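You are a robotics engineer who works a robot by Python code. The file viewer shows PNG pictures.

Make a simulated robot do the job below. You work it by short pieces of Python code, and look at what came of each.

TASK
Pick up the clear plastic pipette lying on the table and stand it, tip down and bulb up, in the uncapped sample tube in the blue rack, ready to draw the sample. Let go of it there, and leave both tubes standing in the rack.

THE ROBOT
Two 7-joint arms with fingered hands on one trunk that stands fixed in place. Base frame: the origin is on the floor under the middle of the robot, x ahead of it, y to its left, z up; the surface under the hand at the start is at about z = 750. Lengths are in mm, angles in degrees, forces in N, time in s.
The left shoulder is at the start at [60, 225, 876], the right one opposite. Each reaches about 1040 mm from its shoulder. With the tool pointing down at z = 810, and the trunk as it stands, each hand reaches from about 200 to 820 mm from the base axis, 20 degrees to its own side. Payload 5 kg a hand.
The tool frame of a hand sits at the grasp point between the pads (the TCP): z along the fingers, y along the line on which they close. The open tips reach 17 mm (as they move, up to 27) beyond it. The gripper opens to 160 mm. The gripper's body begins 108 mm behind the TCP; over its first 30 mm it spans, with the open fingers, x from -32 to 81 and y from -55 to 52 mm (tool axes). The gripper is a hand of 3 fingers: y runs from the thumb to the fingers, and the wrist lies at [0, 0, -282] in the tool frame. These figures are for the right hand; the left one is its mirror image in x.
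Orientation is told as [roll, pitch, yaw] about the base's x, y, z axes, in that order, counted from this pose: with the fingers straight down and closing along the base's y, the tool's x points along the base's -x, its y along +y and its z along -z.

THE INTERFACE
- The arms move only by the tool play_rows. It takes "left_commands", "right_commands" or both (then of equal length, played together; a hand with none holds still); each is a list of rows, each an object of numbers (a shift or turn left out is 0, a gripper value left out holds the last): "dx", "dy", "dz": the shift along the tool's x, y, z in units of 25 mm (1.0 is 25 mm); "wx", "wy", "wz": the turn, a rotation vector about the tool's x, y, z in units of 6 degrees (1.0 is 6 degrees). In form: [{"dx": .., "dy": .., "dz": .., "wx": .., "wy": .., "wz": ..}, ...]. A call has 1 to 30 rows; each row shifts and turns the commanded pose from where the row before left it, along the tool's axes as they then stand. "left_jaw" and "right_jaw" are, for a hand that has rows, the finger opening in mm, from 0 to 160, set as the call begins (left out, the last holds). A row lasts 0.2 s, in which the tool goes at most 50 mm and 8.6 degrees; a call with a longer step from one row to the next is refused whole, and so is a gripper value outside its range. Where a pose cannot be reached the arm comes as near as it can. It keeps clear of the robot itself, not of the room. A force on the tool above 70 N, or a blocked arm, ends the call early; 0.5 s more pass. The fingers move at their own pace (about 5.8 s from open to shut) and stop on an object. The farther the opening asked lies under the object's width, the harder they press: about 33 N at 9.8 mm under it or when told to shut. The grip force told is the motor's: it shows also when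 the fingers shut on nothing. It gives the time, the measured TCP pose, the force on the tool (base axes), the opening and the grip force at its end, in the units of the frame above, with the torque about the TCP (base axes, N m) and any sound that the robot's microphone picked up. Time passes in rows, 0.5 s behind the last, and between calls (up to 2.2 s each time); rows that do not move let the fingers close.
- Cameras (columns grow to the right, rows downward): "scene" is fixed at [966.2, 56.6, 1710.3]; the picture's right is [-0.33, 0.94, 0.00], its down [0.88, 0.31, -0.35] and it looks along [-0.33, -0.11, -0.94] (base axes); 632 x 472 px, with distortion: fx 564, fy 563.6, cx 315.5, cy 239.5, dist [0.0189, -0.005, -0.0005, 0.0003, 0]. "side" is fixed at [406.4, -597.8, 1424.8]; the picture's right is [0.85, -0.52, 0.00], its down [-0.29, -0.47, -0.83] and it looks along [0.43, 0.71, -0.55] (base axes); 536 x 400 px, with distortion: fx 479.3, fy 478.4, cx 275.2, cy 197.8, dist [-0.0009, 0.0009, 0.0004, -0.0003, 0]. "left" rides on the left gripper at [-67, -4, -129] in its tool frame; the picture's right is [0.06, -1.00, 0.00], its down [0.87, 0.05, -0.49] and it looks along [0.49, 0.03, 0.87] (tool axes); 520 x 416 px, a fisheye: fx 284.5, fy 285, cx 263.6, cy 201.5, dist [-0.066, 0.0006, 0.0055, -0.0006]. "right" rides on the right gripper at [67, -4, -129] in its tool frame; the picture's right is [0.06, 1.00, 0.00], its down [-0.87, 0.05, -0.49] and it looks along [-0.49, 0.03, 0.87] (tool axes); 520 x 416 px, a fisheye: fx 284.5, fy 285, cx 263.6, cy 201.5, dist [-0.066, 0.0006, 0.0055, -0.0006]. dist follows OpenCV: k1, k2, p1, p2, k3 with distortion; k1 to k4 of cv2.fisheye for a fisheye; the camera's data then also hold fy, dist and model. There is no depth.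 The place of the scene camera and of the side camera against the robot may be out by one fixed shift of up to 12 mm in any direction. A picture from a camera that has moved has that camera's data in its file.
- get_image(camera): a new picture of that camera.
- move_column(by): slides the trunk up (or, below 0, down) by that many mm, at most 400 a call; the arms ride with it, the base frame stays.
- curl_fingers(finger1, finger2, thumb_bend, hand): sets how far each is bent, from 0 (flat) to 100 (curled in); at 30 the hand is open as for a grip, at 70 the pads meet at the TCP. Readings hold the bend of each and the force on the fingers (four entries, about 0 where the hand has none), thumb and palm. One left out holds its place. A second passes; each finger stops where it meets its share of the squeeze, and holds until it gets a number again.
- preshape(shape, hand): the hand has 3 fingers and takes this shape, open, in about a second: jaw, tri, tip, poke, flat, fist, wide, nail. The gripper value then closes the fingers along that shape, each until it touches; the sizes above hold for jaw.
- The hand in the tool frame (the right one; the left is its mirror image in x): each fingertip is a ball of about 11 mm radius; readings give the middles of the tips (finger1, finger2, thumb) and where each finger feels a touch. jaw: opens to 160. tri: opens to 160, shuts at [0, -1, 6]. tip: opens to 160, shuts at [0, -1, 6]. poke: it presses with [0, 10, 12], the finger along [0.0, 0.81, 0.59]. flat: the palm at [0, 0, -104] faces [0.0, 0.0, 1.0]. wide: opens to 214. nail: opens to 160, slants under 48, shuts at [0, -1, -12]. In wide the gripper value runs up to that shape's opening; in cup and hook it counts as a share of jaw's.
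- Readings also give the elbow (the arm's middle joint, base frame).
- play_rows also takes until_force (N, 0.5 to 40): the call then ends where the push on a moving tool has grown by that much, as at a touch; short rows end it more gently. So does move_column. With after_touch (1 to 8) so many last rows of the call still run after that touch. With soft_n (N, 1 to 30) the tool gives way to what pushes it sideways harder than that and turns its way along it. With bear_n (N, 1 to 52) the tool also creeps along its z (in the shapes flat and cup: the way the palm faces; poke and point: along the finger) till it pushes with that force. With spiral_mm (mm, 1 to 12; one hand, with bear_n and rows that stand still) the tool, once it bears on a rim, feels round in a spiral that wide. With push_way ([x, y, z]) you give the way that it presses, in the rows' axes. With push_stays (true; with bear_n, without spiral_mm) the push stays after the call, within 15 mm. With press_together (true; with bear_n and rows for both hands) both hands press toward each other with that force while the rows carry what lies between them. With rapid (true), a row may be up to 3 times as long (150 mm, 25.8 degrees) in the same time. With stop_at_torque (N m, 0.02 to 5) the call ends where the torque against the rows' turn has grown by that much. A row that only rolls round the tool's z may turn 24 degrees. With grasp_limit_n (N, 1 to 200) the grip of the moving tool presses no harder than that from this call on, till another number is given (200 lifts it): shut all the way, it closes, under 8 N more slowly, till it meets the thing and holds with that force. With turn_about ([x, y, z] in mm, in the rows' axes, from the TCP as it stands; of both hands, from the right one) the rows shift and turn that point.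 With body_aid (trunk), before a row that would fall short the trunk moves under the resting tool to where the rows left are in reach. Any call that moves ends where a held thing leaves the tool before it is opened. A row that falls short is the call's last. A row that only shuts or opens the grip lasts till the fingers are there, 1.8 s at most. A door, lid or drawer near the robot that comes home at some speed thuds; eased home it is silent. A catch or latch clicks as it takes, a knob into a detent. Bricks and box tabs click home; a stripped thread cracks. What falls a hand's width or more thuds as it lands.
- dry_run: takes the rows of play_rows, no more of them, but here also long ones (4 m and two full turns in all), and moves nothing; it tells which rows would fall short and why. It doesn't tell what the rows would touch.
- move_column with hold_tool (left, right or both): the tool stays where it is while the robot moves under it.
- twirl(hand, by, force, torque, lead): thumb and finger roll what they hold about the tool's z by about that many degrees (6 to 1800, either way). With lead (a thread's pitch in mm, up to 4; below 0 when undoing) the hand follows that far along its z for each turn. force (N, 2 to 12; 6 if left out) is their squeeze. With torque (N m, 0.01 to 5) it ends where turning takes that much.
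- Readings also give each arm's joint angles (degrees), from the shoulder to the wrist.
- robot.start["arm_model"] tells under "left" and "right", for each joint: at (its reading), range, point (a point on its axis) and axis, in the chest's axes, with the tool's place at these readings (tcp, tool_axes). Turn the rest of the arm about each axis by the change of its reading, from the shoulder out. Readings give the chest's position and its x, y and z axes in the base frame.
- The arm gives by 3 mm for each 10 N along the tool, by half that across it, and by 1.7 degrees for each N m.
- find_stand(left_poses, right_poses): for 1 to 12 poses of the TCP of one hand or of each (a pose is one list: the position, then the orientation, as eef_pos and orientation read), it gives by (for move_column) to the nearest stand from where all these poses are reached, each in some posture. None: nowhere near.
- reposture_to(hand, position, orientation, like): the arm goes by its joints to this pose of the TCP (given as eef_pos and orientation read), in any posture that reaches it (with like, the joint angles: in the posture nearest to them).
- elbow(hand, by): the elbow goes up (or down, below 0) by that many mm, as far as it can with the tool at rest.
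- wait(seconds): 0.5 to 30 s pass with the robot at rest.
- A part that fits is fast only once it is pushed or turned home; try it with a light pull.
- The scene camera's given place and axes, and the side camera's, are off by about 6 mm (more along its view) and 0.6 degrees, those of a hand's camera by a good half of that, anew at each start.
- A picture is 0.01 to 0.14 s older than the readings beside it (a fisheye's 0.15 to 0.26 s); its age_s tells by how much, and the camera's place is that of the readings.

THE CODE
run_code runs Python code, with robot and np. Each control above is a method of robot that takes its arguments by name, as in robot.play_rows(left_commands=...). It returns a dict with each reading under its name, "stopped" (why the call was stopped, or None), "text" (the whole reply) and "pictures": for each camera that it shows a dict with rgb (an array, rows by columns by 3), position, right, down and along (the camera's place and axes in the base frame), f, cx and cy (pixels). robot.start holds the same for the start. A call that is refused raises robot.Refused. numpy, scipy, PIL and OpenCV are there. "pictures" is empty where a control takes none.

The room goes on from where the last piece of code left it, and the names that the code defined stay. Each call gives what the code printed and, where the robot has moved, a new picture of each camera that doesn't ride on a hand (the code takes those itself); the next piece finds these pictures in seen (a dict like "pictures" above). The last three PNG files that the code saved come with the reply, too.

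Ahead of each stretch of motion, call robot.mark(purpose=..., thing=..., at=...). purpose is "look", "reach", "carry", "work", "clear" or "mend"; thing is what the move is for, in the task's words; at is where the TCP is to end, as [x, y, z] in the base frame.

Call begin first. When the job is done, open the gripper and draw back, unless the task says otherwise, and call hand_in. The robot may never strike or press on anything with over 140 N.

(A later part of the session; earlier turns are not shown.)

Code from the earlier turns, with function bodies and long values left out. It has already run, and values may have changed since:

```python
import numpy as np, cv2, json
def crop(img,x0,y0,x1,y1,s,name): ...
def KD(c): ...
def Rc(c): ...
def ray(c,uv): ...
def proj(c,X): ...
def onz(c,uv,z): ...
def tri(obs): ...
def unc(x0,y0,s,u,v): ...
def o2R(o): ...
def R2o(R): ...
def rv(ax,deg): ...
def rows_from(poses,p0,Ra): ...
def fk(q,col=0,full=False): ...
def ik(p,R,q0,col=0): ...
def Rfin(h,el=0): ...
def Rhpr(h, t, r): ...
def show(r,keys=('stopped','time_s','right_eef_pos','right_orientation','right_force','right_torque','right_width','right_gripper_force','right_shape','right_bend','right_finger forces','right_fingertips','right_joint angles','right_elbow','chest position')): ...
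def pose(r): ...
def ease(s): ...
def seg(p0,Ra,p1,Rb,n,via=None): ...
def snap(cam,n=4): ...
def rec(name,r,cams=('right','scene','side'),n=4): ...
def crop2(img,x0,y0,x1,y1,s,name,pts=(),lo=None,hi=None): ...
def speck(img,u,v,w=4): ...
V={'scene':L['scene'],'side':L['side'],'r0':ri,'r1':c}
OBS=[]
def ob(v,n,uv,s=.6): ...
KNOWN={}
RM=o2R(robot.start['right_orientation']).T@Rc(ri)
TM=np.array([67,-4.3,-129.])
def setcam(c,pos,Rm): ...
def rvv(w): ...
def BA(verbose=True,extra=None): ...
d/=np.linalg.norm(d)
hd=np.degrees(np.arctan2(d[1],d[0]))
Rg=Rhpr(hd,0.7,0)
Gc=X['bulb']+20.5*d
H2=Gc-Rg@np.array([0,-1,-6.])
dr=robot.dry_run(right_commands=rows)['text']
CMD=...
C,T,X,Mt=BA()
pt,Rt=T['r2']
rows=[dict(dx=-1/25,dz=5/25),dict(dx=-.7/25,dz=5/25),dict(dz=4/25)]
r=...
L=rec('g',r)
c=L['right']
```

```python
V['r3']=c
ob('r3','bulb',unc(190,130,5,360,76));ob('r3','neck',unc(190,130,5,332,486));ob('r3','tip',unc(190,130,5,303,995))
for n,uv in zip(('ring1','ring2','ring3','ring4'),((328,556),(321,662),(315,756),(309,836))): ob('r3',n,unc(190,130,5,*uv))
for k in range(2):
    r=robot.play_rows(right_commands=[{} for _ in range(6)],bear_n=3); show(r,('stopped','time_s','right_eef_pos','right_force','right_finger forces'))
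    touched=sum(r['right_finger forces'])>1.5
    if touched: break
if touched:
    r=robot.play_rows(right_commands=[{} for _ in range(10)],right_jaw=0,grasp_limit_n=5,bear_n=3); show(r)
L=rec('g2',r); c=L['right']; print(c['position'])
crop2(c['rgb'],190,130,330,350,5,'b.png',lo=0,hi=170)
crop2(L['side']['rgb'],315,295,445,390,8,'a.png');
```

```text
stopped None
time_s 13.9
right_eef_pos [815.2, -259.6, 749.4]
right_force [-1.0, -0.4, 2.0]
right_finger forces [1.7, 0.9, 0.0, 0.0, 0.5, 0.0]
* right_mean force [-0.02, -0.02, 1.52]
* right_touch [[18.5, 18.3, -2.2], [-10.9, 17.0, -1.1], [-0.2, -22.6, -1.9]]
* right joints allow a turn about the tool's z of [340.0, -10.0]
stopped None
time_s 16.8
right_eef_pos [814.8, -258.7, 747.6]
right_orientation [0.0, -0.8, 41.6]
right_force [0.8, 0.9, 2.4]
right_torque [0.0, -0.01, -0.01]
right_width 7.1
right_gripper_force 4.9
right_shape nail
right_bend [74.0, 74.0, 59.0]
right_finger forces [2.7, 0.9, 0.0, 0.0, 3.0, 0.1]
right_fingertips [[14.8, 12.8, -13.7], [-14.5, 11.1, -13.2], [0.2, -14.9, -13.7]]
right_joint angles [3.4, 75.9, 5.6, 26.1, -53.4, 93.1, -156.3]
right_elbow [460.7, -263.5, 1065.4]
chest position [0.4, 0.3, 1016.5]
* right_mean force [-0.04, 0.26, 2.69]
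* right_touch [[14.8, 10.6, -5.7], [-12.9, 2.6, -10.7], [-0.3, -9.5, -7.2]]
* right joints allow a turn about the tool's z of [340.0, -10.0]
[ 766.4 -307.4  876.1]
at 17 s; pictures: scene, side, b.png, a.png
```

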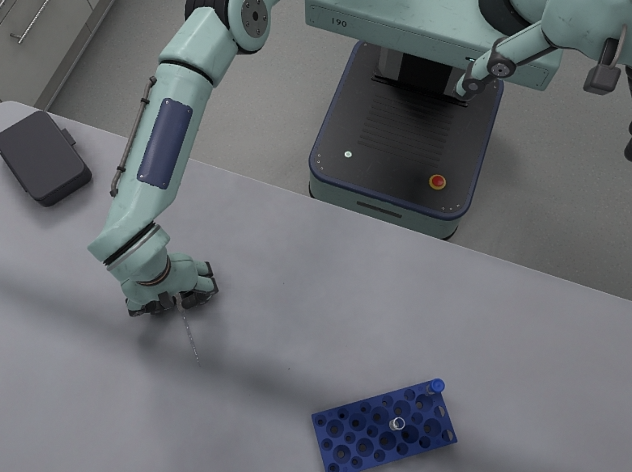

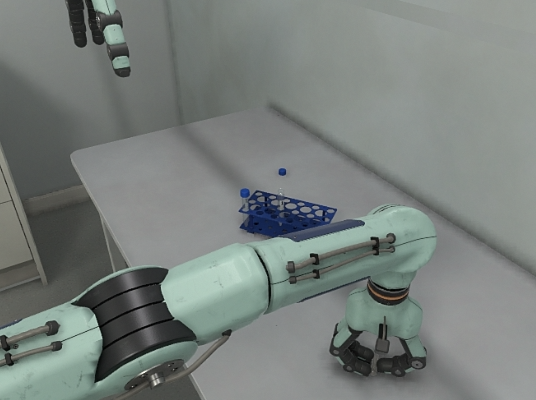

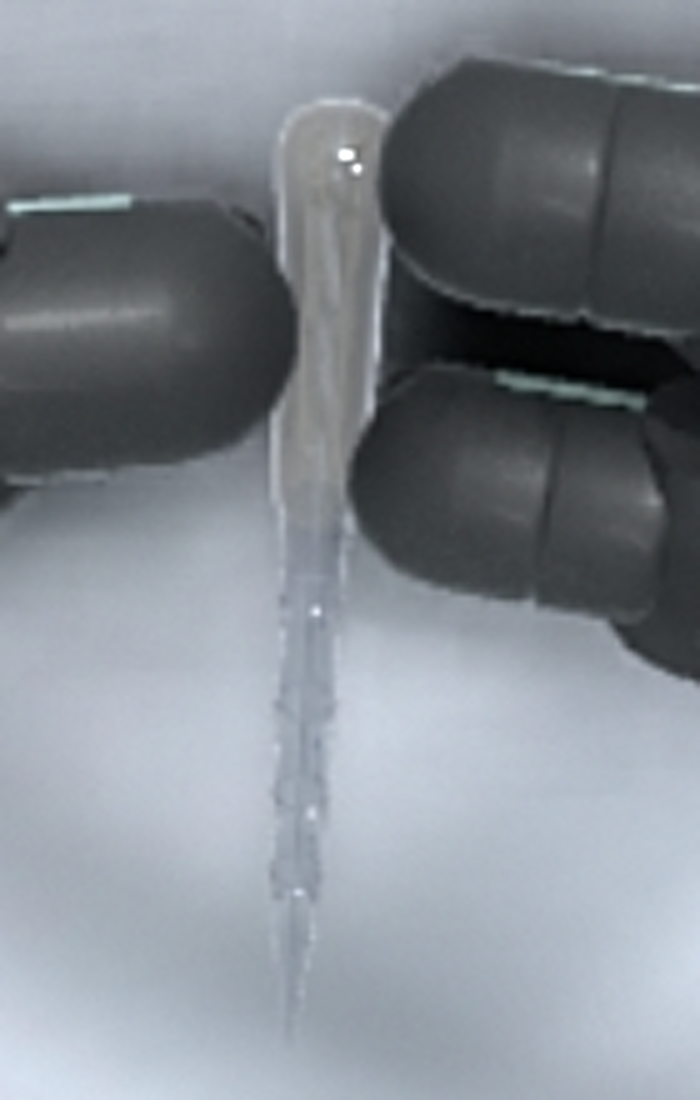

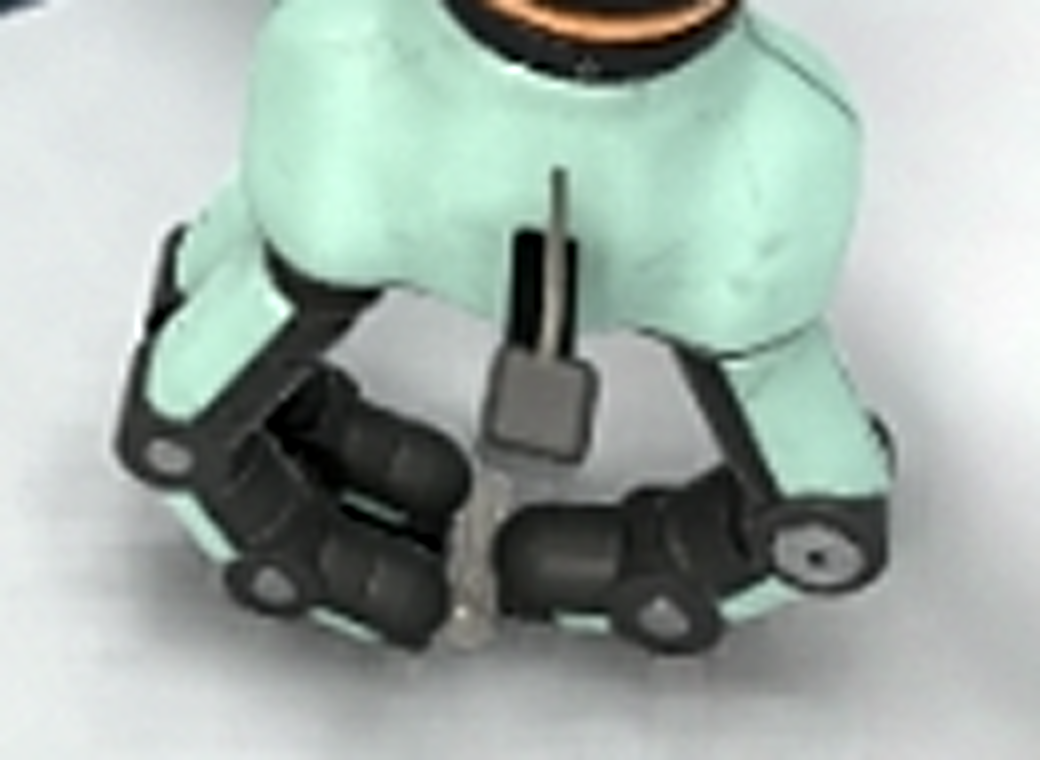

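```python
robot.mark(purpose='carry',thing='clear plastic pipette',at=[896,156,885])
rows=[dict(dz=-4/25),dict(dz=-8/25),dict(dz=-8/25),dict(dz=-8/25,dx=1/25),dict(dz=-8/25,dx=2/25),dict(dz=-8/25,dx=3/25)]
r=robot.play_rows(right_commands=rows); show(r)
L=rec('l',r); c=L['right']; print(c['position'])
crop2(c['rgb'],190,130,330,350,5,'b.png',lo=0,hi=170)
crop2(L['side']['rgb'],315,275,445,390,8,'a.png');
crop2(L['scene']['rgb'],105,245,235,375,8,'c.png');
```

```text
stopped None
time_s 18.5
right_eef_pos [812.5, -262.9, 791.1]
right_orientation [0.0, -0.8, 41.7]
right_force [0.3, 0.0, -0.1]
right_torque [0.01, 0.02, -0.02]
right_width 4.3
right_gripper_force 5.3
right_shape nail
right_bend [74.0, 74.0, 60.0]
right_finger forces [1.3, 1.3, 0.0, 0.1, 2.6, 0.1]
right_fingertips [[15.6, 11.8, -12.4], [-14.8, 11.3, -12.1], [0.1, -14.3, -14.3]]
right_joint angles [2.5, 71.9, 4.8, 27.8, -53.7, 96.2, -157.8]
right_elbow [453.8, -267.8, 1094.5]
chest position [0.7, 0.2, 1016.5]
* right_touch [[14.5, 2.3, -12.4], [-13.2, 1.3, -11.0], [-0.2, -3.4, -11.5]]
* right joints allow a turn about the tool's z of [340.0, -10.0]
[ 763.  -311.6  920.2]
at 19 s; pictures: scene, side, b.png, a.png, c.png
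```

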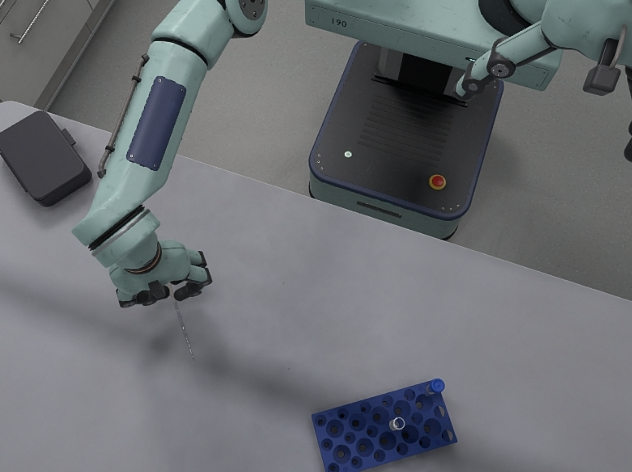

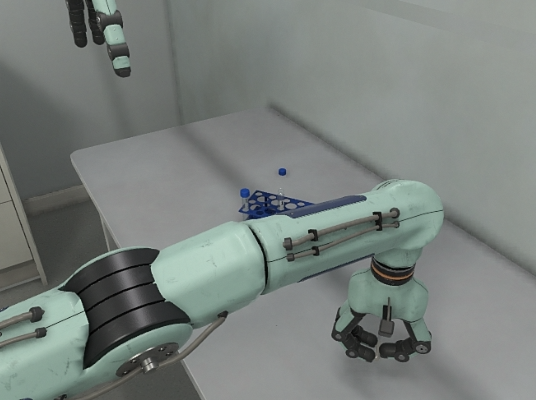

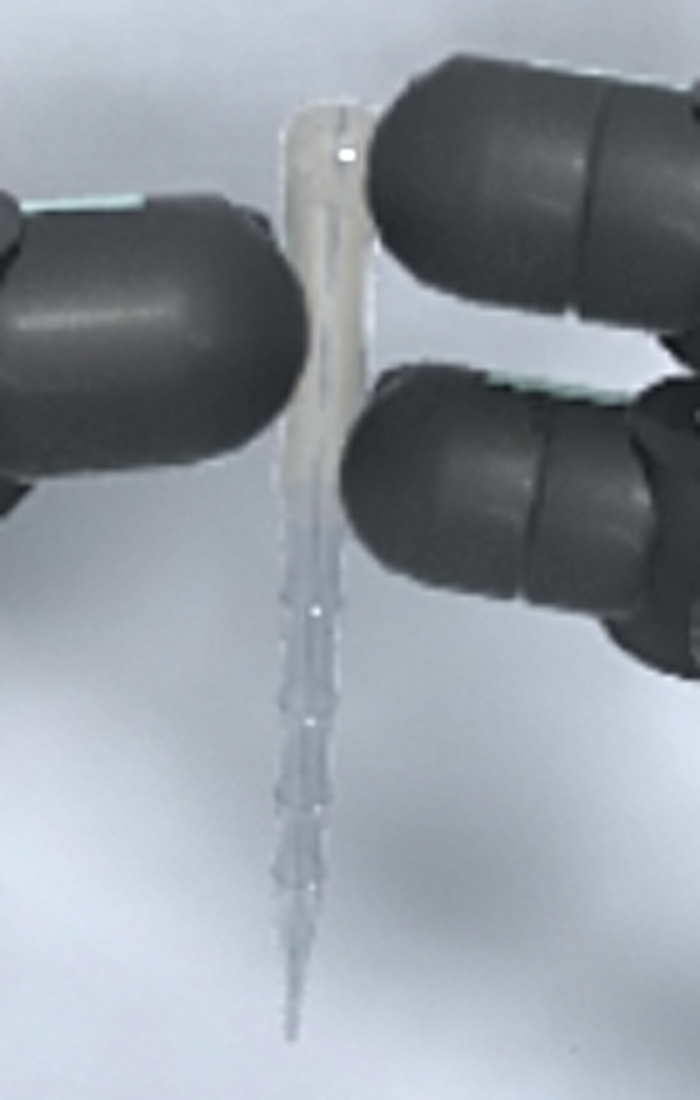

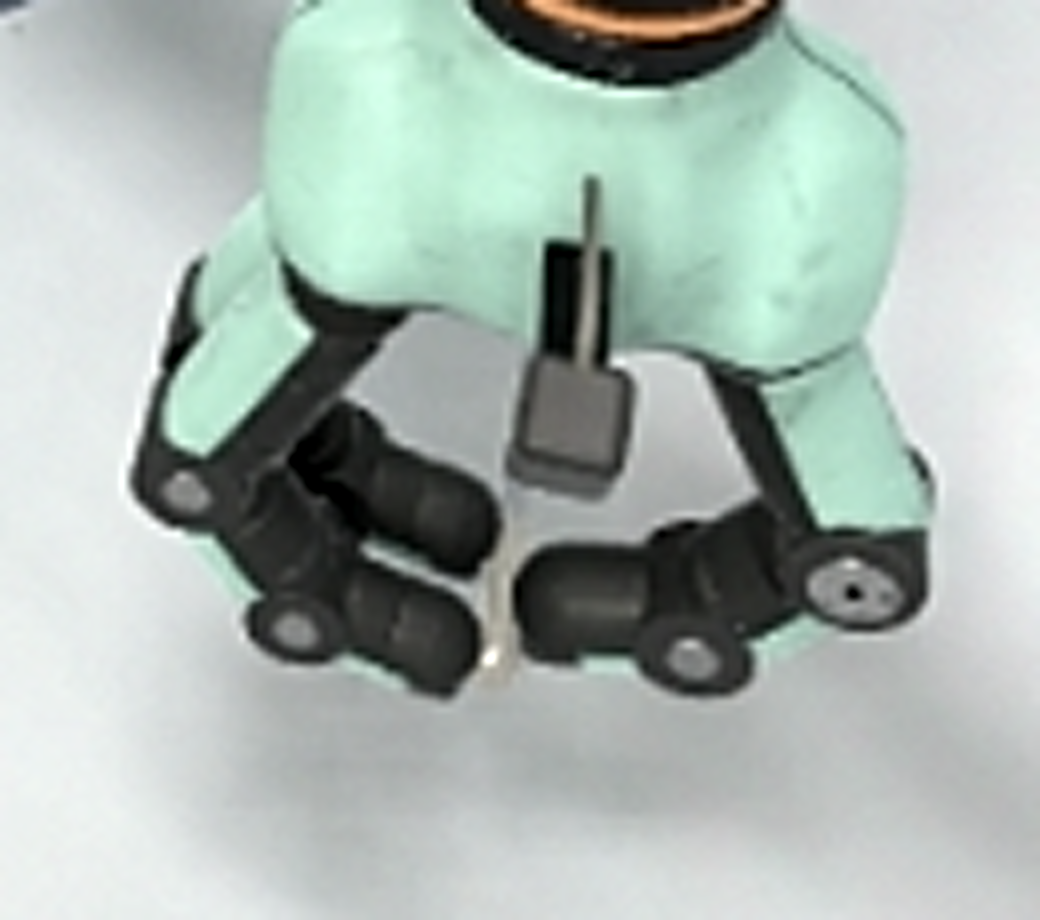

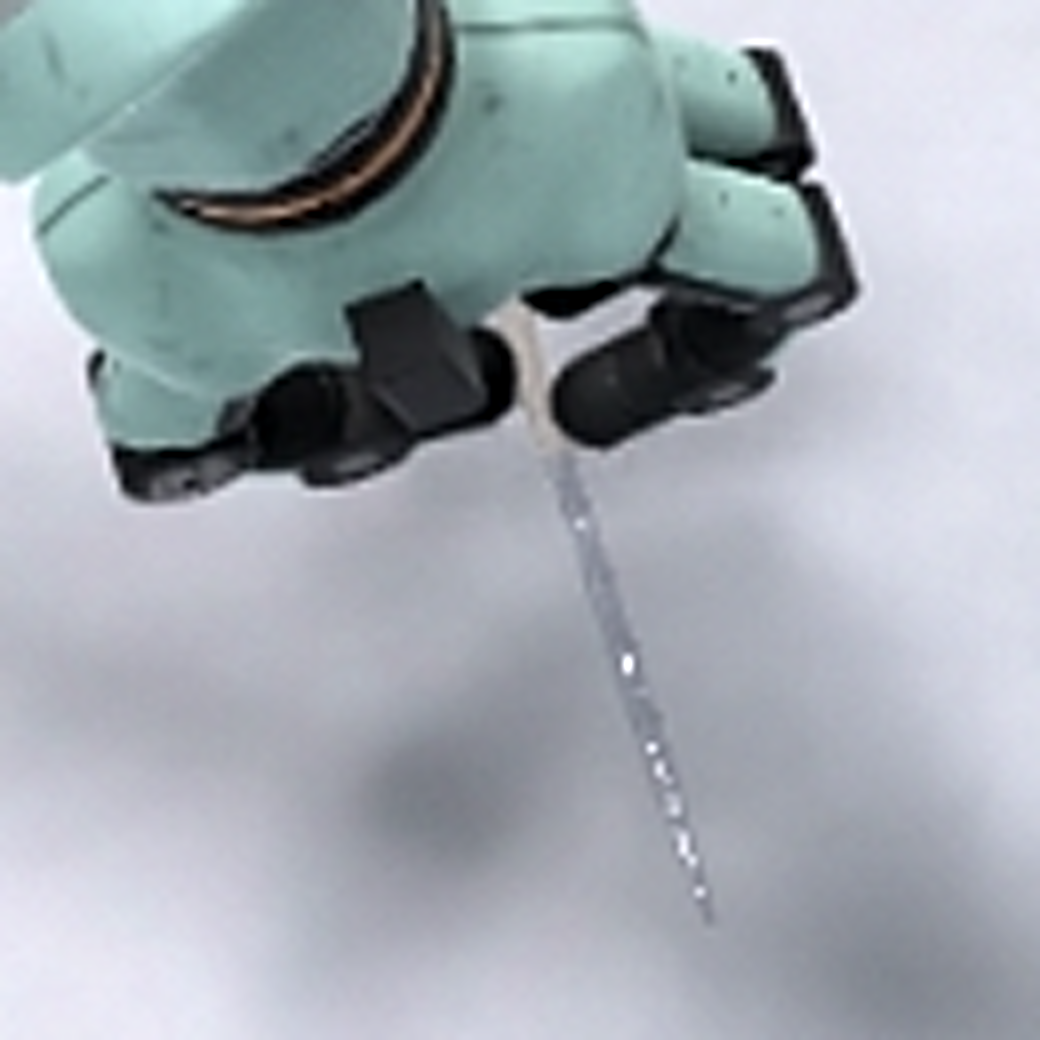

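```python
V['r4']=c
ob('r4','tipL',unc(190,130,5,292,1040));ob('scene','tipL',unc(105,245,8,712,925))
ob('r4','neckL',unc(190,130,5,315,528),1);ob('scene','neckL',unc(105,245,8,557,452),1);ob('side','neckL',unc(315,275,8,513,520),1.5)
ob('r4','bulbL',unc(190,130,5,340,106));ob('side','bulbL',unc(315,275,8,494,680),1)
for n,t in zip(('f1','f2','th'),r['right_fingertips']): KNOWN[n+'_4']=('r4',np.array(t))
ob('side','f1_4',unc(315,275,8,434,634));ob('side','f2_4',unc(315,275,8,452,519));ob('side','th_4',unc(315,275,8,566,598));ob('scene','f2_4',unc(105,245,8,598,398))
ob('side','cap',unc(230,160,9,134,281),.8);ob('scene','cap',unc(300,360,6,829,151))
ob('side','hole',unc(230,160,9,456,436),.8);ob('scene','hole',unc(300,360,6,569,389))
def extra(C,T,X): return [np.array([(X['speck'][2]-750)/.7,(X['neck'][2]-756)/1,(X['tip'][2]-755)/2.5])]
C,T,X,Mt=BA(extra=extra)
pt,Rt=T['r4']
PT={n:Rt.T@(X[n+'L']-pt) for n in('bulb','neck','tip')};print(PT,np.linalg.norm(PT['tip']-PT['bulb']))
p=(pose(r)[0]+pt)/2;R=pose(r)[1]
M=X['mouth']
def carry(h,n=30,B=None):
    zh=Rfin(h)[:,2]
    B=M+[0,0,124+45]-zh*25 if B is None else B
    c1=p+[-25,10,130];c2=B-zh*60+[0,-110,15];out=[]
    v=np.minimum(1,np.minimum(np.arange(1,n+1)/4,np.arange(n,0,-1)/4));S=np.cumsum(v)/v.sum()
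    for s in S:
        q=(1-s)**3*p+3*s*(1-s)**2*c1+3*s*s*(1-s)*c2+s**3*B
        out.append((q,Rhpr(41.7+(h-41.7)*s,0.8+89.2*s,180*s)))
    return out
for h in (25,35,60,68):
    ps=carry(h);rows=rows_from(ps,p,R)
    print(h,max(6*np.linalg.norm([w['wx'],w['wy'],w['wz']]) for w in rows),robot.dry_run(right_commands=rows)['text'])
    q=np.array(r['right_joint angles'])
    for i,(a,b) in enumerate(ps):
        q,e=ik(a,b,q,141)
        if i%5==4: print('  ',q,round(e,1),a+b@PT['tip'])
```

```text
cost 30.497536746874324 scene [-0.24 -1.86  3.99 -0.28 -0.1   0.65] side [-2.43 -6.02  9.74 -0.31  0.02 -0.48] mount [-6.6   2.73  5.54 -0.34 -0.25  0.05] [0.57 0.45 0.95 0.19 0.15 0.21]
bFR [996.56  77.79 759.89] [3.67 5.09 3.28]
bNR [919.91  25.22 756.28] [2.22 2.84 2.57]
bulb [ 799.36 -273.44  757.96] [0.61 0.62 1.75]
bulbL [ 797.09 -276.82  801.45] [1.52 1.41 4.77]
cap [819.98 189.92 853.51] [2.11 2.6  3.32]
hole [890.98 151.29 803.31] [2.03 2.33 3.2 ]
mouth [890.81 151.04 853.12] [2.06 2.34 3.52]
neck [ 832.07 -244.59  756.48] [0.66 0.65 0.92]
neckL [ 828.87 -248.74  804.  ] [1.12 1.03 1.86]
ring1 [ 840.05 -237.54  756.78] [1.79 1.66 3.4 ]
ring2 [ 850.5  -228.29  758.53] [1.78 1.65 2.96]
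ring3 [ 861.79 -218.36  759.04] [1.84 1.7  2.73]
ring4 [ 872.86 -208.67  759.58] [1.92 1.78 2.59]
speck [860.93 -36.14 749.97] [1.08 1.3  0.64]
tFL [882.2  247.13 803.81] [2.37 2.93 3.34]
tFR [997.37  79.54 805.59] [2.95 3.3  2.5 ]
tNR [920.39  26.21 803.95] [1.69 1.74 4.2 ]
tip [ 907.89 -177.16  754.05] [0.92 0.91 0.98]
tipL [ 906.08 -180.02  799.08] [1.05 1.   1.11]
r0 [ 557.76 -243.31 1095.81] [-0.01  0.03  0.04]
r1 [ 800.09 -268.87  852.38] [ 0.15 -1.88 41.84]
r2 [ 813.14 -260.92  772.76] [-0.04 -0.66 41.74]
r3 [ 815.26 -260.04  754.44] [-0.09 -0.76 41.7 ]
r4 [ 811.48 -262.68  792.21] [ 0.01 -0.77 41.69]
big [('r2', 'neck', array([-0.1,  1.4])), ('r3', 'neck', array([ 0.1, -2.2])), ('side', 'neckL', array([ 0.4, -1.8]))]
{'bulb': array([20.03, -0.98, -9.51]), 'neck': array([-22.41,  -1.15, -11.48]), 'tip': array([-125.7 ,   -1.19,   -5.18])} 145.79238578026326
25 7.99426409932355 every row is in reach
right fingertips at the last pose, as now bent (base frame): [[862.0, 124.0, 1036.0], [861.0, 125.0, 1006.0], [849.0, 147.0, 1021.0]]
   [   5.79   55.52    9.16   54.43  -42.26   73.01 -120.46] 0.0 [ 922.95 -215.68  870.9 ]
   [  5.29  42.86   9.6   74.38 -25.41  47.53 -77.65] 0.0 [ 911.74 -242.28  943.92]
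   [ -0.77  36.85   7.02  87.69  -5.1   21.3  -40.78] 0.0 [ 875.63 -215.66  964.06]
   [ -2.16  38.99  15.02  94.76  18.97  -7.35 -13.78] 0.0 [ 845.9  -121.32  941.73]
   [  5.49  54.02  38.12  93.45  23.91 -38.08  16.39] 0.0 [845.49  26.21 909.13]
   [  7.6   71.2   51.63  86.31  14.13 -52.75  36.91] 0.0 [862.95 139.36 896.42]
35 7.660915644054802 every row is in reach
right fingertips at the last pose, as now bent (base frame): [[866.0, 120.0, 1035.0], [866.0, 120.0, 1005.0], [850.0, 140.0, 1020.0]]
   [   5.99   55.76    9.42   53.87  -42.38   73.6  -122.18] 0.0 [ 922.54 -213.59  870.9 ]
   [  6.77  43.74  11.18  72.39 -25.34  50.07 -82.77] 0.0 [ 915.95 -238.96  943.92]
   [  4.25  38.3   12.14  84.42  -4.57  26.64 -50.23] 0.0 [ 887.8  -214.84  964.06]
   [  7.26  41.29  24.78  91.04  19.     1.32 -27.9 ] 0.0 [ 862.76 -125.04  941.73]
   [ 17.47  60.87  53.66  90.44  22.8  -25.35  -5.97] 0.0 [857.66  20.14 909.13]
   [ 18.78  83.    71.57  84.32   9.87 -34.     7.59] 0.0 [865.4  134.7  896.42]
60 7.400360362527976 every row is in reach
right fingertips at the last pose, as now bent (base frame): [[882.0, 113.0, 1035.0], [881.0, 113.0, 1005.0], [858.0, 124.0, 1020.0]]
   [   6.39   56.5    10.03   52.24  -42.75   75.24 -126.56] 0.0 [ 921.63 -208.11  870.9 ]
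   [  9.44  46.72  14.32  66.08 -25.96  57.61 -95.27] 0.0 [ 926.85 -228.58  943.92]
   [ 10.94  44.01  19.14  72.59  -6.25  43.53 -70.66] 0.0 [ 919.15 -206.56  964.06]
   [ 12.65  48.16  27.66  74.38  15.32  31.73 -53.16] 0.0 [ 907.08 -123.99  941.73]
   [ 14.5   60.55  41.21  70.46  34.88  24.47 -43.83] 0.0 [891.29  14.07 909.13]
   [ 12.88  72.96  49.48  62.65  44.4   26.58 -39.79] 0.0 [874.69 125.49 896.42]
68 7.40266489806985 every row is in reach
right fingertips at the last pose, as now bent (base frame): [[887.0, 112.0, 1035.0], [886.0, 112.0, 1005.0], [862.0, 120.0, 1020.0]]
   [   6.49   56.77   10.21   51.66  -42.88   75.8  -127.97] 0.0 [ 921.35 -206.27  870.9 ]
   [  9.96  47.89  15.09  63.65 -26.4   60.36 -99.2 ] 0.0 [ 930.3  -224.54  943.92]
   [ 11.7   46.43  20.2   67.59  -7.74  49.9  -76.4 ] 0.0 [ 929.09 -201.9   964.06]
   [ 12.07  51.4   26.68  66.42  11.48  42.97 -58.26] 0.0 [ 921.26 -120.37  941.73]
   [ 10.33  62.65  33.87  59.23  28.19  41.95 -44.09] 0.0 [902.37  15.04 909.13]
   [  6.35  73.86  37.23  48.21  35.85  47.81 -33.79] 0.0 [878.4  123.5  896.42]
at 19 s; pictures: scene, side
```

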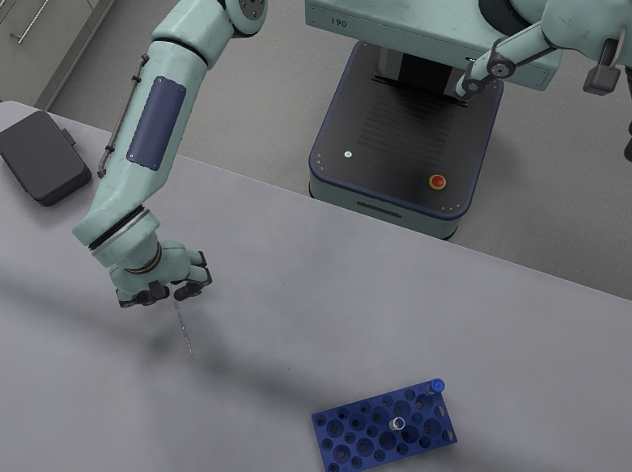

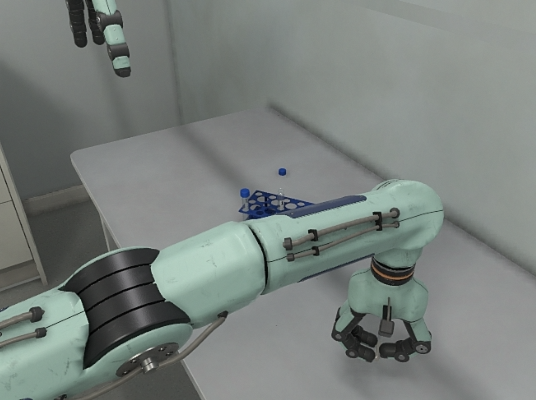

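```python
HF=62;TF=88.2
B1=M+[-12,-75,126+45]
n=30;c1=p+[-25,10,120];c2=B1+[-25,-120,5];ps=[]
v=np.minimum(1,np.minimum(np.arange(1,n+1)/4,np.arange(n,0,-1)/4));S=np.cumsum(v)/v.sum()
for s in S:
    ps.append(((1-s)**3*p+3*s*(1-s)**2*c1+3*s*s*(1-s)*c2+s**3*B1,Rhpr(41.7+(HF-41.7)*s,0.8+(TF-.8)*s,180*s)))
rows=rows_from(ps,p,R)
print(np.array([a+b@PT['tip'] for a,b in ps])[::3])
dr=robot.dry_run(right_commands=rows)['text'];print(dr)
if 'every row is in reach' in dr:
    robot.mark(purpose='carry',thing='clear plastic pipette',at=[896,158,885])
    r=robot.play_rows(right_commands=rows); show(r); CMD=ps[-1]; print(CMD[0],R2o(CMD[1]))
    L=rec('c1',r); c=L['right']; print(c['position'])
    crop(c['rgb'],0,0,520,416,2,'a.png');
    crop2(c['rgb'],190,130,330,350,5,'b.png',lo=0,hi=170)
```

```text
[[ 907.92 -182.33  803.7 ]
 [ 918.3  -200.84  848.51]
 [ 926.5  -220.44  900.51]
 [ 928.55 -231.01  937.35]
 [ 926.03 -227.83  955.57]
 [ 920.76 -206.42  956.03]
 [ 913.81 -164.3   943.48]
 [ 905.02 -102.51  925.11]
 [ 893.19  -26.29  908.47]
 [ 878.32   48.51  899.65]]
every row is in reach
right fingertips at the last pose, as now bent (base frame): [[883.0, 60.0, 1037.0], [882.0, 60.0, 1007.0], [859.0, 70.0, 1023.0]]
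stopped None
time_s 25.0
right_eef_pos [876.8, 74.9, 1021.7]
right_orientation [-0.5, 88.3, -118.6]
right_force [1.0, -0.2, -1.1]
right_torque [-0.03, 0.04, 0.0]
right_width 4.3
right_gripper_force 5.2
right_shape nail
right_bend [74.0, 74.0, 60.0]
right_finger forces [1.4, 1.2, 0.1, 0.0, 2.6, 0.0]
right_fingertips [[15.6, 11.8, -12.4], [-14.8, 11.3, -12.1], [0.1, -14.3, -14.3]]
right_joint angles [15.0, 68.3, 43.3, 62.3, 40.2, 35.9, -36.1]
right_elbow [435.1, -335.2, 1104.4]
chest position [0.6, 0.1, 1016.5]
* right_touch [[15.4, 3.5, -12.6], [-13.8, 2.0, -10.7], [-0.4, -3.3, -10.6]]
* right joints allow a turn about the tool's z of [220.0, -190.0]
[ 878.81   76.04 1024.12] [   0.    88.2 -118. ]
[ 814.5  -35.6 1094.2]
at 25 s; pictures: scene, side, a.png, b.png
```

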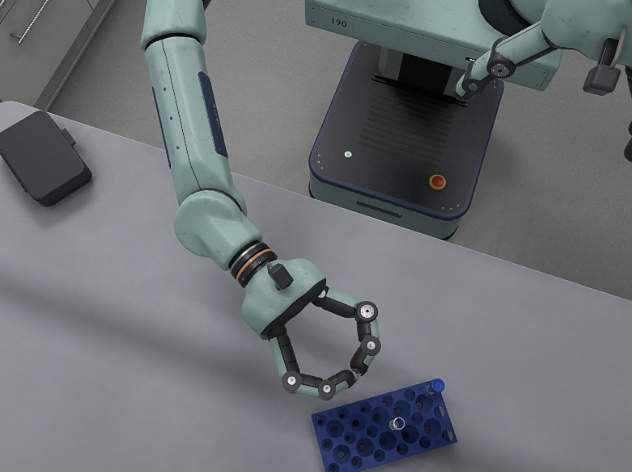

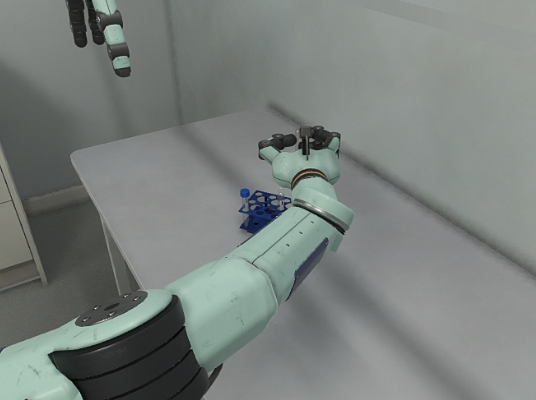

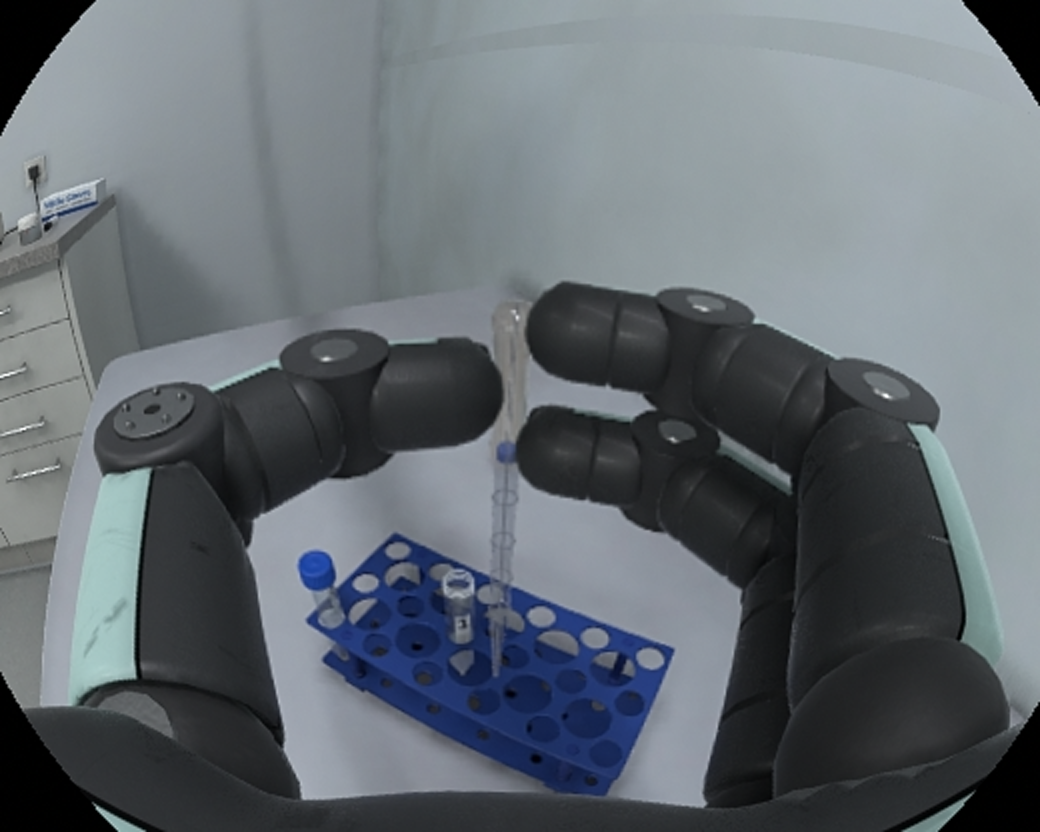

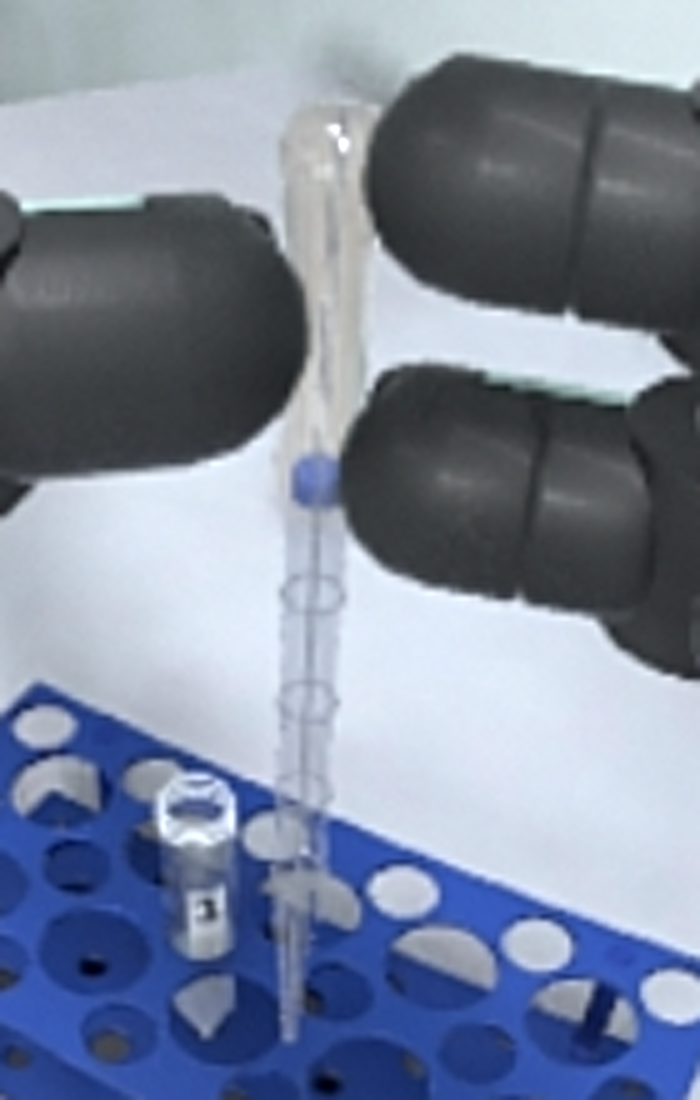

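```python
def handcam(c):
    Rt=Rc(c)@RM.T;pt=c['position']-Rt@TM
    return setcam(c,pt+Rt@Mt[0],Rt@Mt[1]),pt,Rt
cc,pt,Rt=handcam(c);print(pt,R2o(Rt))
crop2(c['rgb'],145,260,345,405,6,'a.png',[proj(cc,X[n]) for n in('mouth','hole','cap','tFL','tFR','tNR','bNR')],lo=0,hi=170)
crop2(c['rgb'],210,277,260,345,14,'b.png',lo=0,hi=230)
crop2(L['scene']['rgb'],275,290,465,472,6,'c.png',[proj(C['scene'],pt+Rt@np.array(t)) for t in r['right_fingertips']+[PT['bulb'],PT['tip']]],lo=0,hi=190);
```

```text
[ 877.76   74.38 1023.13] [   1.32   88.17 -116.63]
at 25 s; pictures: a.png, b.png, c.png
```

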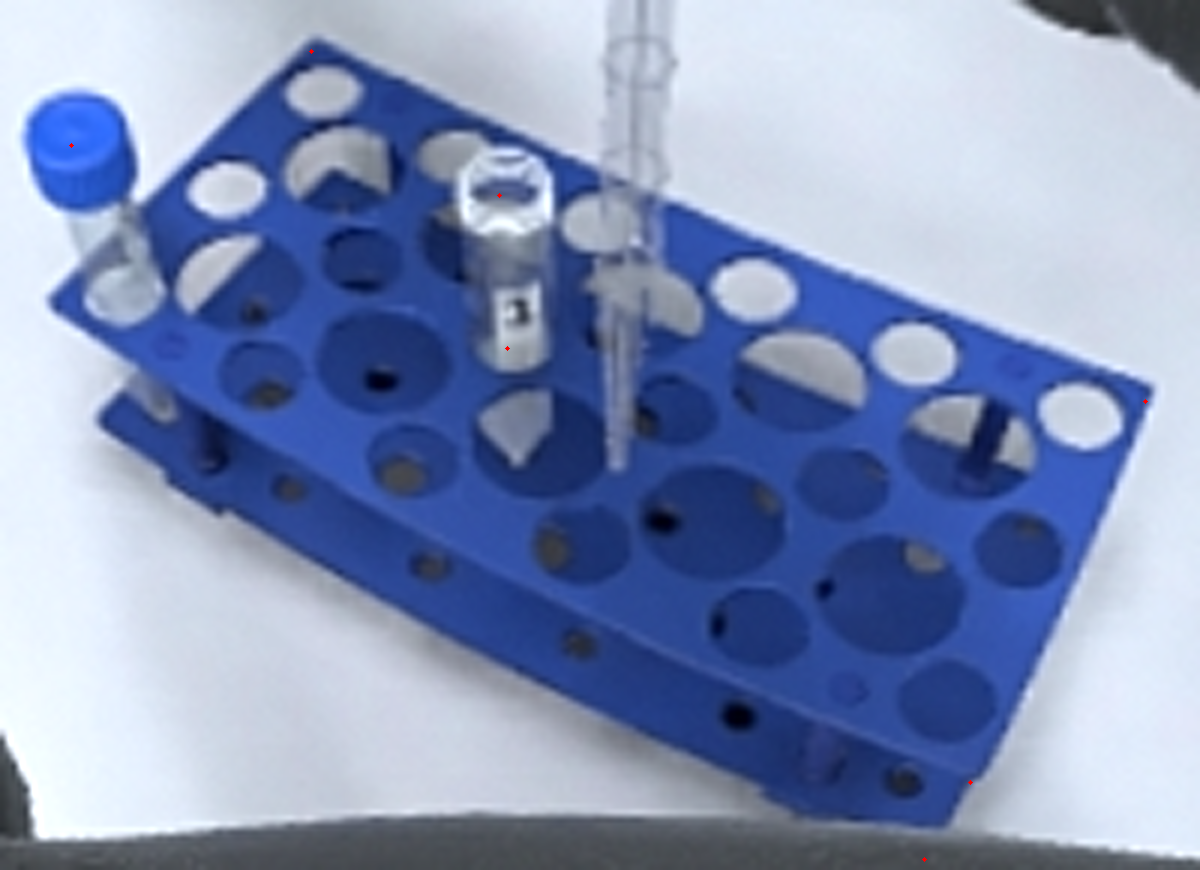

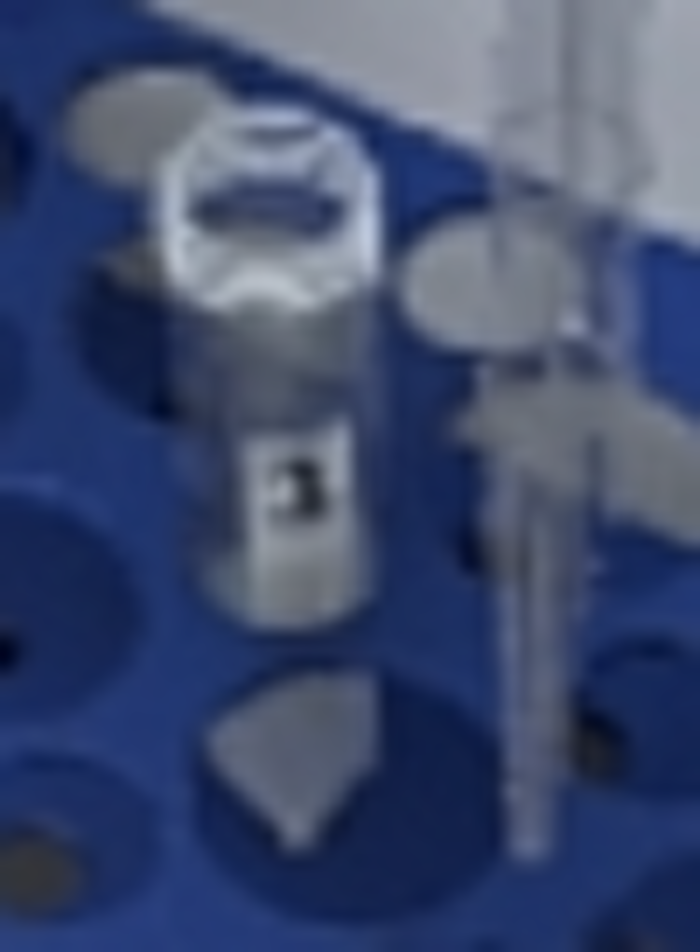

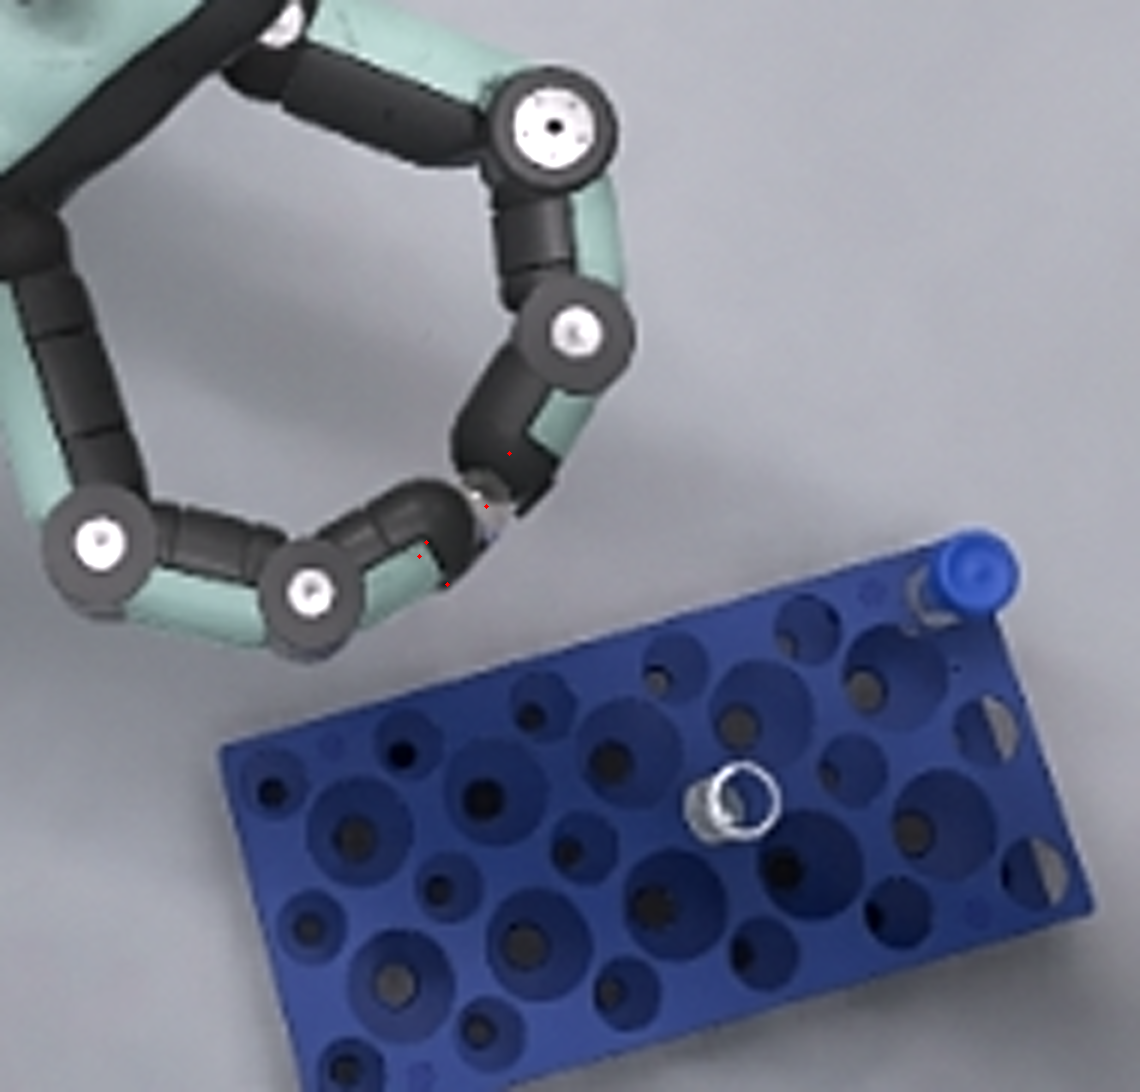

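```python
V['r5']=c
u5=lambda u,v:unc(145,260,6,u,v); us=lambda u,v:unc(275,290,6,u,v); ud=lambda u,v:unc(230,160,9,u,v)
for n,uv in dict(tFL=(317,38),tFR=(1156,387),tNR=(978,770),cap=(76,128),hole=(513,338),tNL=(49,299)).items(): ob('r5',n,u5(*uv))
ob('side','tNL',ud(76,459))
ob('r5','mouth',unc(210,277,14,270,188))
holes={'n0':((274,784),(947,701),None),'n2':((543,706),(581,543),None),'n4':((807,629),(261,374),(267,475)),'m0':((312,927),(1018,549),None),'m2':((584,848),(673,410),(588,469)),'m4':((853,770),(362,260),None),'m5':((986,731),(227,189),(198,374)),
'f0':((351,1072),(1080,416),None),'f1':((491,1033),(914,354),(771,428)),'f2':((627,993),(753,290),(638,397)),'f5':((1035,872),(324,92),(258,305))}
for n,(a,b,d_) in holes.items():
    ob('scene','h'+n,us(*a),.4);ob('r5','h'+n,u5(*b),.5)
    if d_: ob('side','h'+n,ud(*d_),.5)
KNOWN['bulb_5']=('r5',np.array([18,-1,-8.5]));ob('scene','bulb_5',us(487,503),.8)
KNOWN['f1_5']=('r5',np.array(r['right_fingertips'][0]));ob('scene','f1_5',us(424,531),.8)
KNOWN['th_5']=('r5',np.array(r['right_fingertips'][2]));ob('scene','th_5',us(503,443),1)
C,T,X,Mt=BA(extra=extra)
pt,Rt=T['r4']
PT={n:Rt.T@(X[n+'L']-pt) for n in('bulb','neck','tip')};print(PT)
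print('bottom',[onz(C['r5'],unc(210,277,14,298,848),z) for z in (752,756,760)])
print('hole mid',(X['hm2']+X['hm4'])/2)
print('OD',np.linalg.norm(onz(C['r5'],unc(210,277,14,157,200),853)-onz(C['r5'],unc(210,277,14,384,200),853)))
```

```text
cost 33.72171650641855 scene [ 3.07 -1.9   8.54 -0.21  0.01  0.51] side [-3.81 -7.88 10.41 -0.13  0.05 -0.63] mount [-6.54  2.6   5.74 -0.47 -0.32  0.18] [0.44 0.41 0.81 0.16 0.13 0.12]
bFR [998.54  79.1  759.97] [3.39 4.78 3.18]
bNR [920.99  25.61 756.88] [1.99 2.67 2.45]
bulb [ 799.37 -273.31  758.13] [0.6  0.59 1.72]
bulbL [ 797.2  -276.74  801.28] [1.51 1.41 4.76]
cap [821.58 191.78 855.6 ] [0.89 1.64 1.91]
hf0 [983.45  84.16 803.7 ] [1.08 1.01 2.03]
hf1 [963.07 114.36 803.32] [1.   1.13 1.74]
hf2 [942.44 143.89 803.31] [0.98 1.27 1.8 ]
hf5 [880.16 232.77 804.19] [0.96 1.77 2.02]
hm0 [954.53  63.99 804.13] [0.95 0.94 2.11]
hm2 [913.17 123.31 804.16] [0.87 1.18 1.79]
hm4 [871.62 182.59 804.75] [0.88 1.55 2.2 ]
hm5 [850.72 212.3  804.14] [0.89 1.68 2.  ]
hn0 [925.34  43.17 803.03] [0.84 0.88 2.31]
hn2 [883.59 102.71 804.78] [0.79 1.15 2.29]
hn4 [842.   161.57 805.59] [0.8  1.41 1.91]
hole [892.5  152.89 803.75] [0.95 1.49 2.22]
mouth [892.39 152.64 853.79] [0.91 1.4  1.85]
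neck [ 832.23 -244.46  756.48] [0.64 0.61 0.92]
neckL [ 829.01 -248.79  804.  ] [1.1  1.01 1.85]
ring1 [ 840.37 -237.3   756.46] [1.78 1.64 3.39]
ring2 [ 850.85 -228.06  758.26] [1.77 1.63 2.95]
ring3 [ 862.18 -218.16  758.8 ] [1.83 1.67 2.71]
ring4 [ 873.29 -208.47  759.36] [1.91 1.74 2.57]
speck [861.82 -35.24 749.98] [0.67 0.86 0.62]
tFL [884.06 249.11 805.09] [1.07 2.   2.22]
tFR [999.79  80.56 805.95] [1.55 1.5  1.8 ]
tNL [804.88 194.8  804.79] [1.05 2.75 3.01]
tNR [921.71  27.33 804.69] [0.95 0.92 2.54]
tip [ 908.5  -176.96  753.91] [0.78 0.71 0.96]
tipL [ 906.74 -179.93  798.88] [0.89 0.82 1.06]
r0 [ 557.67 -243.3  1095.8 ] [-0.01  0.04  0.05]
r1 [ 800.16 -269.    852.51] [ 0.16 -1.9  41.82]
r2 [ 813.18 -260.88  772.84] [-0.04 -0.66 41.73]
r3 [ 815.3  -259.96  754.48] [-0.09 -0.76 41.7 ]
r4 [ 811.55 -262.7   792.24] [ 0.01 -0.77 41.69]
r5 [ 877.61   74.4  1022.87] [   1.22   88.17 -116.72]
big [('r2', 'neck', array([-0.1,  1.4])), ('r3', 'neck', array([ 0.1, -2.1])), ('side', 'neckL', array([ 0.4, -1.7]))]
{'bulb': array([19.93, -0.94, -9.31]), 'neck': array([-22.44,  -1.22, -11.46]), 'tip': array([-126.21,   -1.49,   -4.95])}
bottom [array([891.7 , 152.65, 752.  ]), array([890.84, 150.45, 756.  ]), array([889.97, 148.25, 760.  ])]
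hole mid [892.4  152.95 804.45]
OD 17.362820994325258
at 25 s; pictures: none, as the robot has not moved
```

```python
M=X['mouth'].copy()
p=(T['r5'][0]*2+pose(r)[0])/3;R=CMD[1]
B2=M+[0,0,20]-R@PT['tip'];print(B2)
rows=rows_from(seg(p,R,B2,R,8,via=B2+[-3,-10,22]),p,R)
dr=robot.dry_run(right_commands=rows+[dict(dx=-1.2)]*4)['text'];print(dr)
if 'every row is in reach' in dr:
    robot.mark(purpose='carry',thing='clear plastic pipette',at=[float(B2[0]),float(B2[1]),886])
    r=robot.play_rows(right_commands=rows); show(r); CMD=(B2,R)
    L=rec('c2',r); c=L['right']; cc,pt,Rt=handcam(c);print(pt)
    crop2(c['rgb'],145,290,365,416,5,'a.png',[proj(cc,X[n]) for n in('mouth','hole','cap','tFL','tFR','hf1','hf2','hf5')],lo=0,hi=170)
    crop2(c['rgb'],222,315,272,385,14,'b.png',[proj(cc,M),proj(cc,pt+Rt@PT['tip']),proj(cc,pt+Rt@PT['tip']-[0,0,20])],lo=0,hi=230)
    crop2(L['scene']['rgb'],320,320,480,472,7,'c.png',[proj(C['scene'],pt+Rt@np.array(t)) for t in r['right_fingertips']+[[18,-1,-8.5],PT['tip']]],lo=0,hi=190);
```

```text
[897.89 159.81 999.78]
every row is in reach
right fingertips at the last pose, as now bent (base frame): [[901.0, 142.0, 895.0], [900.0, 141.0, 865.0], [877.0, 152.0, 880.0]]
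stopped None
time_s 26.8
right_eef_pos [899.5, 160.9, 999.1]
right_orientation [2.2, 88.3, -115.8]
right_force [-0.5, -0.4, 0.1]
right_torque [-0.01, 0.0, 0.03]
right_width 4.3
right_gripper_force 5.0
right_shape nail
right_bend [74.0, 74.0, 60.0]
right_finger forces [1.4, 1.3, 0.1, 0.0, 2.5, 0.0]
right_fingertips [[15.6, 11.8, -12.4], [-14.8, 11.3, -12.1], [0.1, -14.3, -14.3]]
right_joint angles [4.8, 76.7, 41.1, 49.3, 39.4, 34.7, -33.6]
right_elbow [459.7, -253.6, 1072.2]
chest position [0.6, 0.2, 1016.5]
* right_touch [[15.6, 2.6, -11.5], [-13.8, 2.0, -10.3], [0.1, -4.5, -10.3]]
* right joints allow a turn about the tool's z of [220.0, -180.0]
[ 898.03  160.93 1000.05]
at 27 s; pictures: scene, side, a.png, b.png, c.png
```

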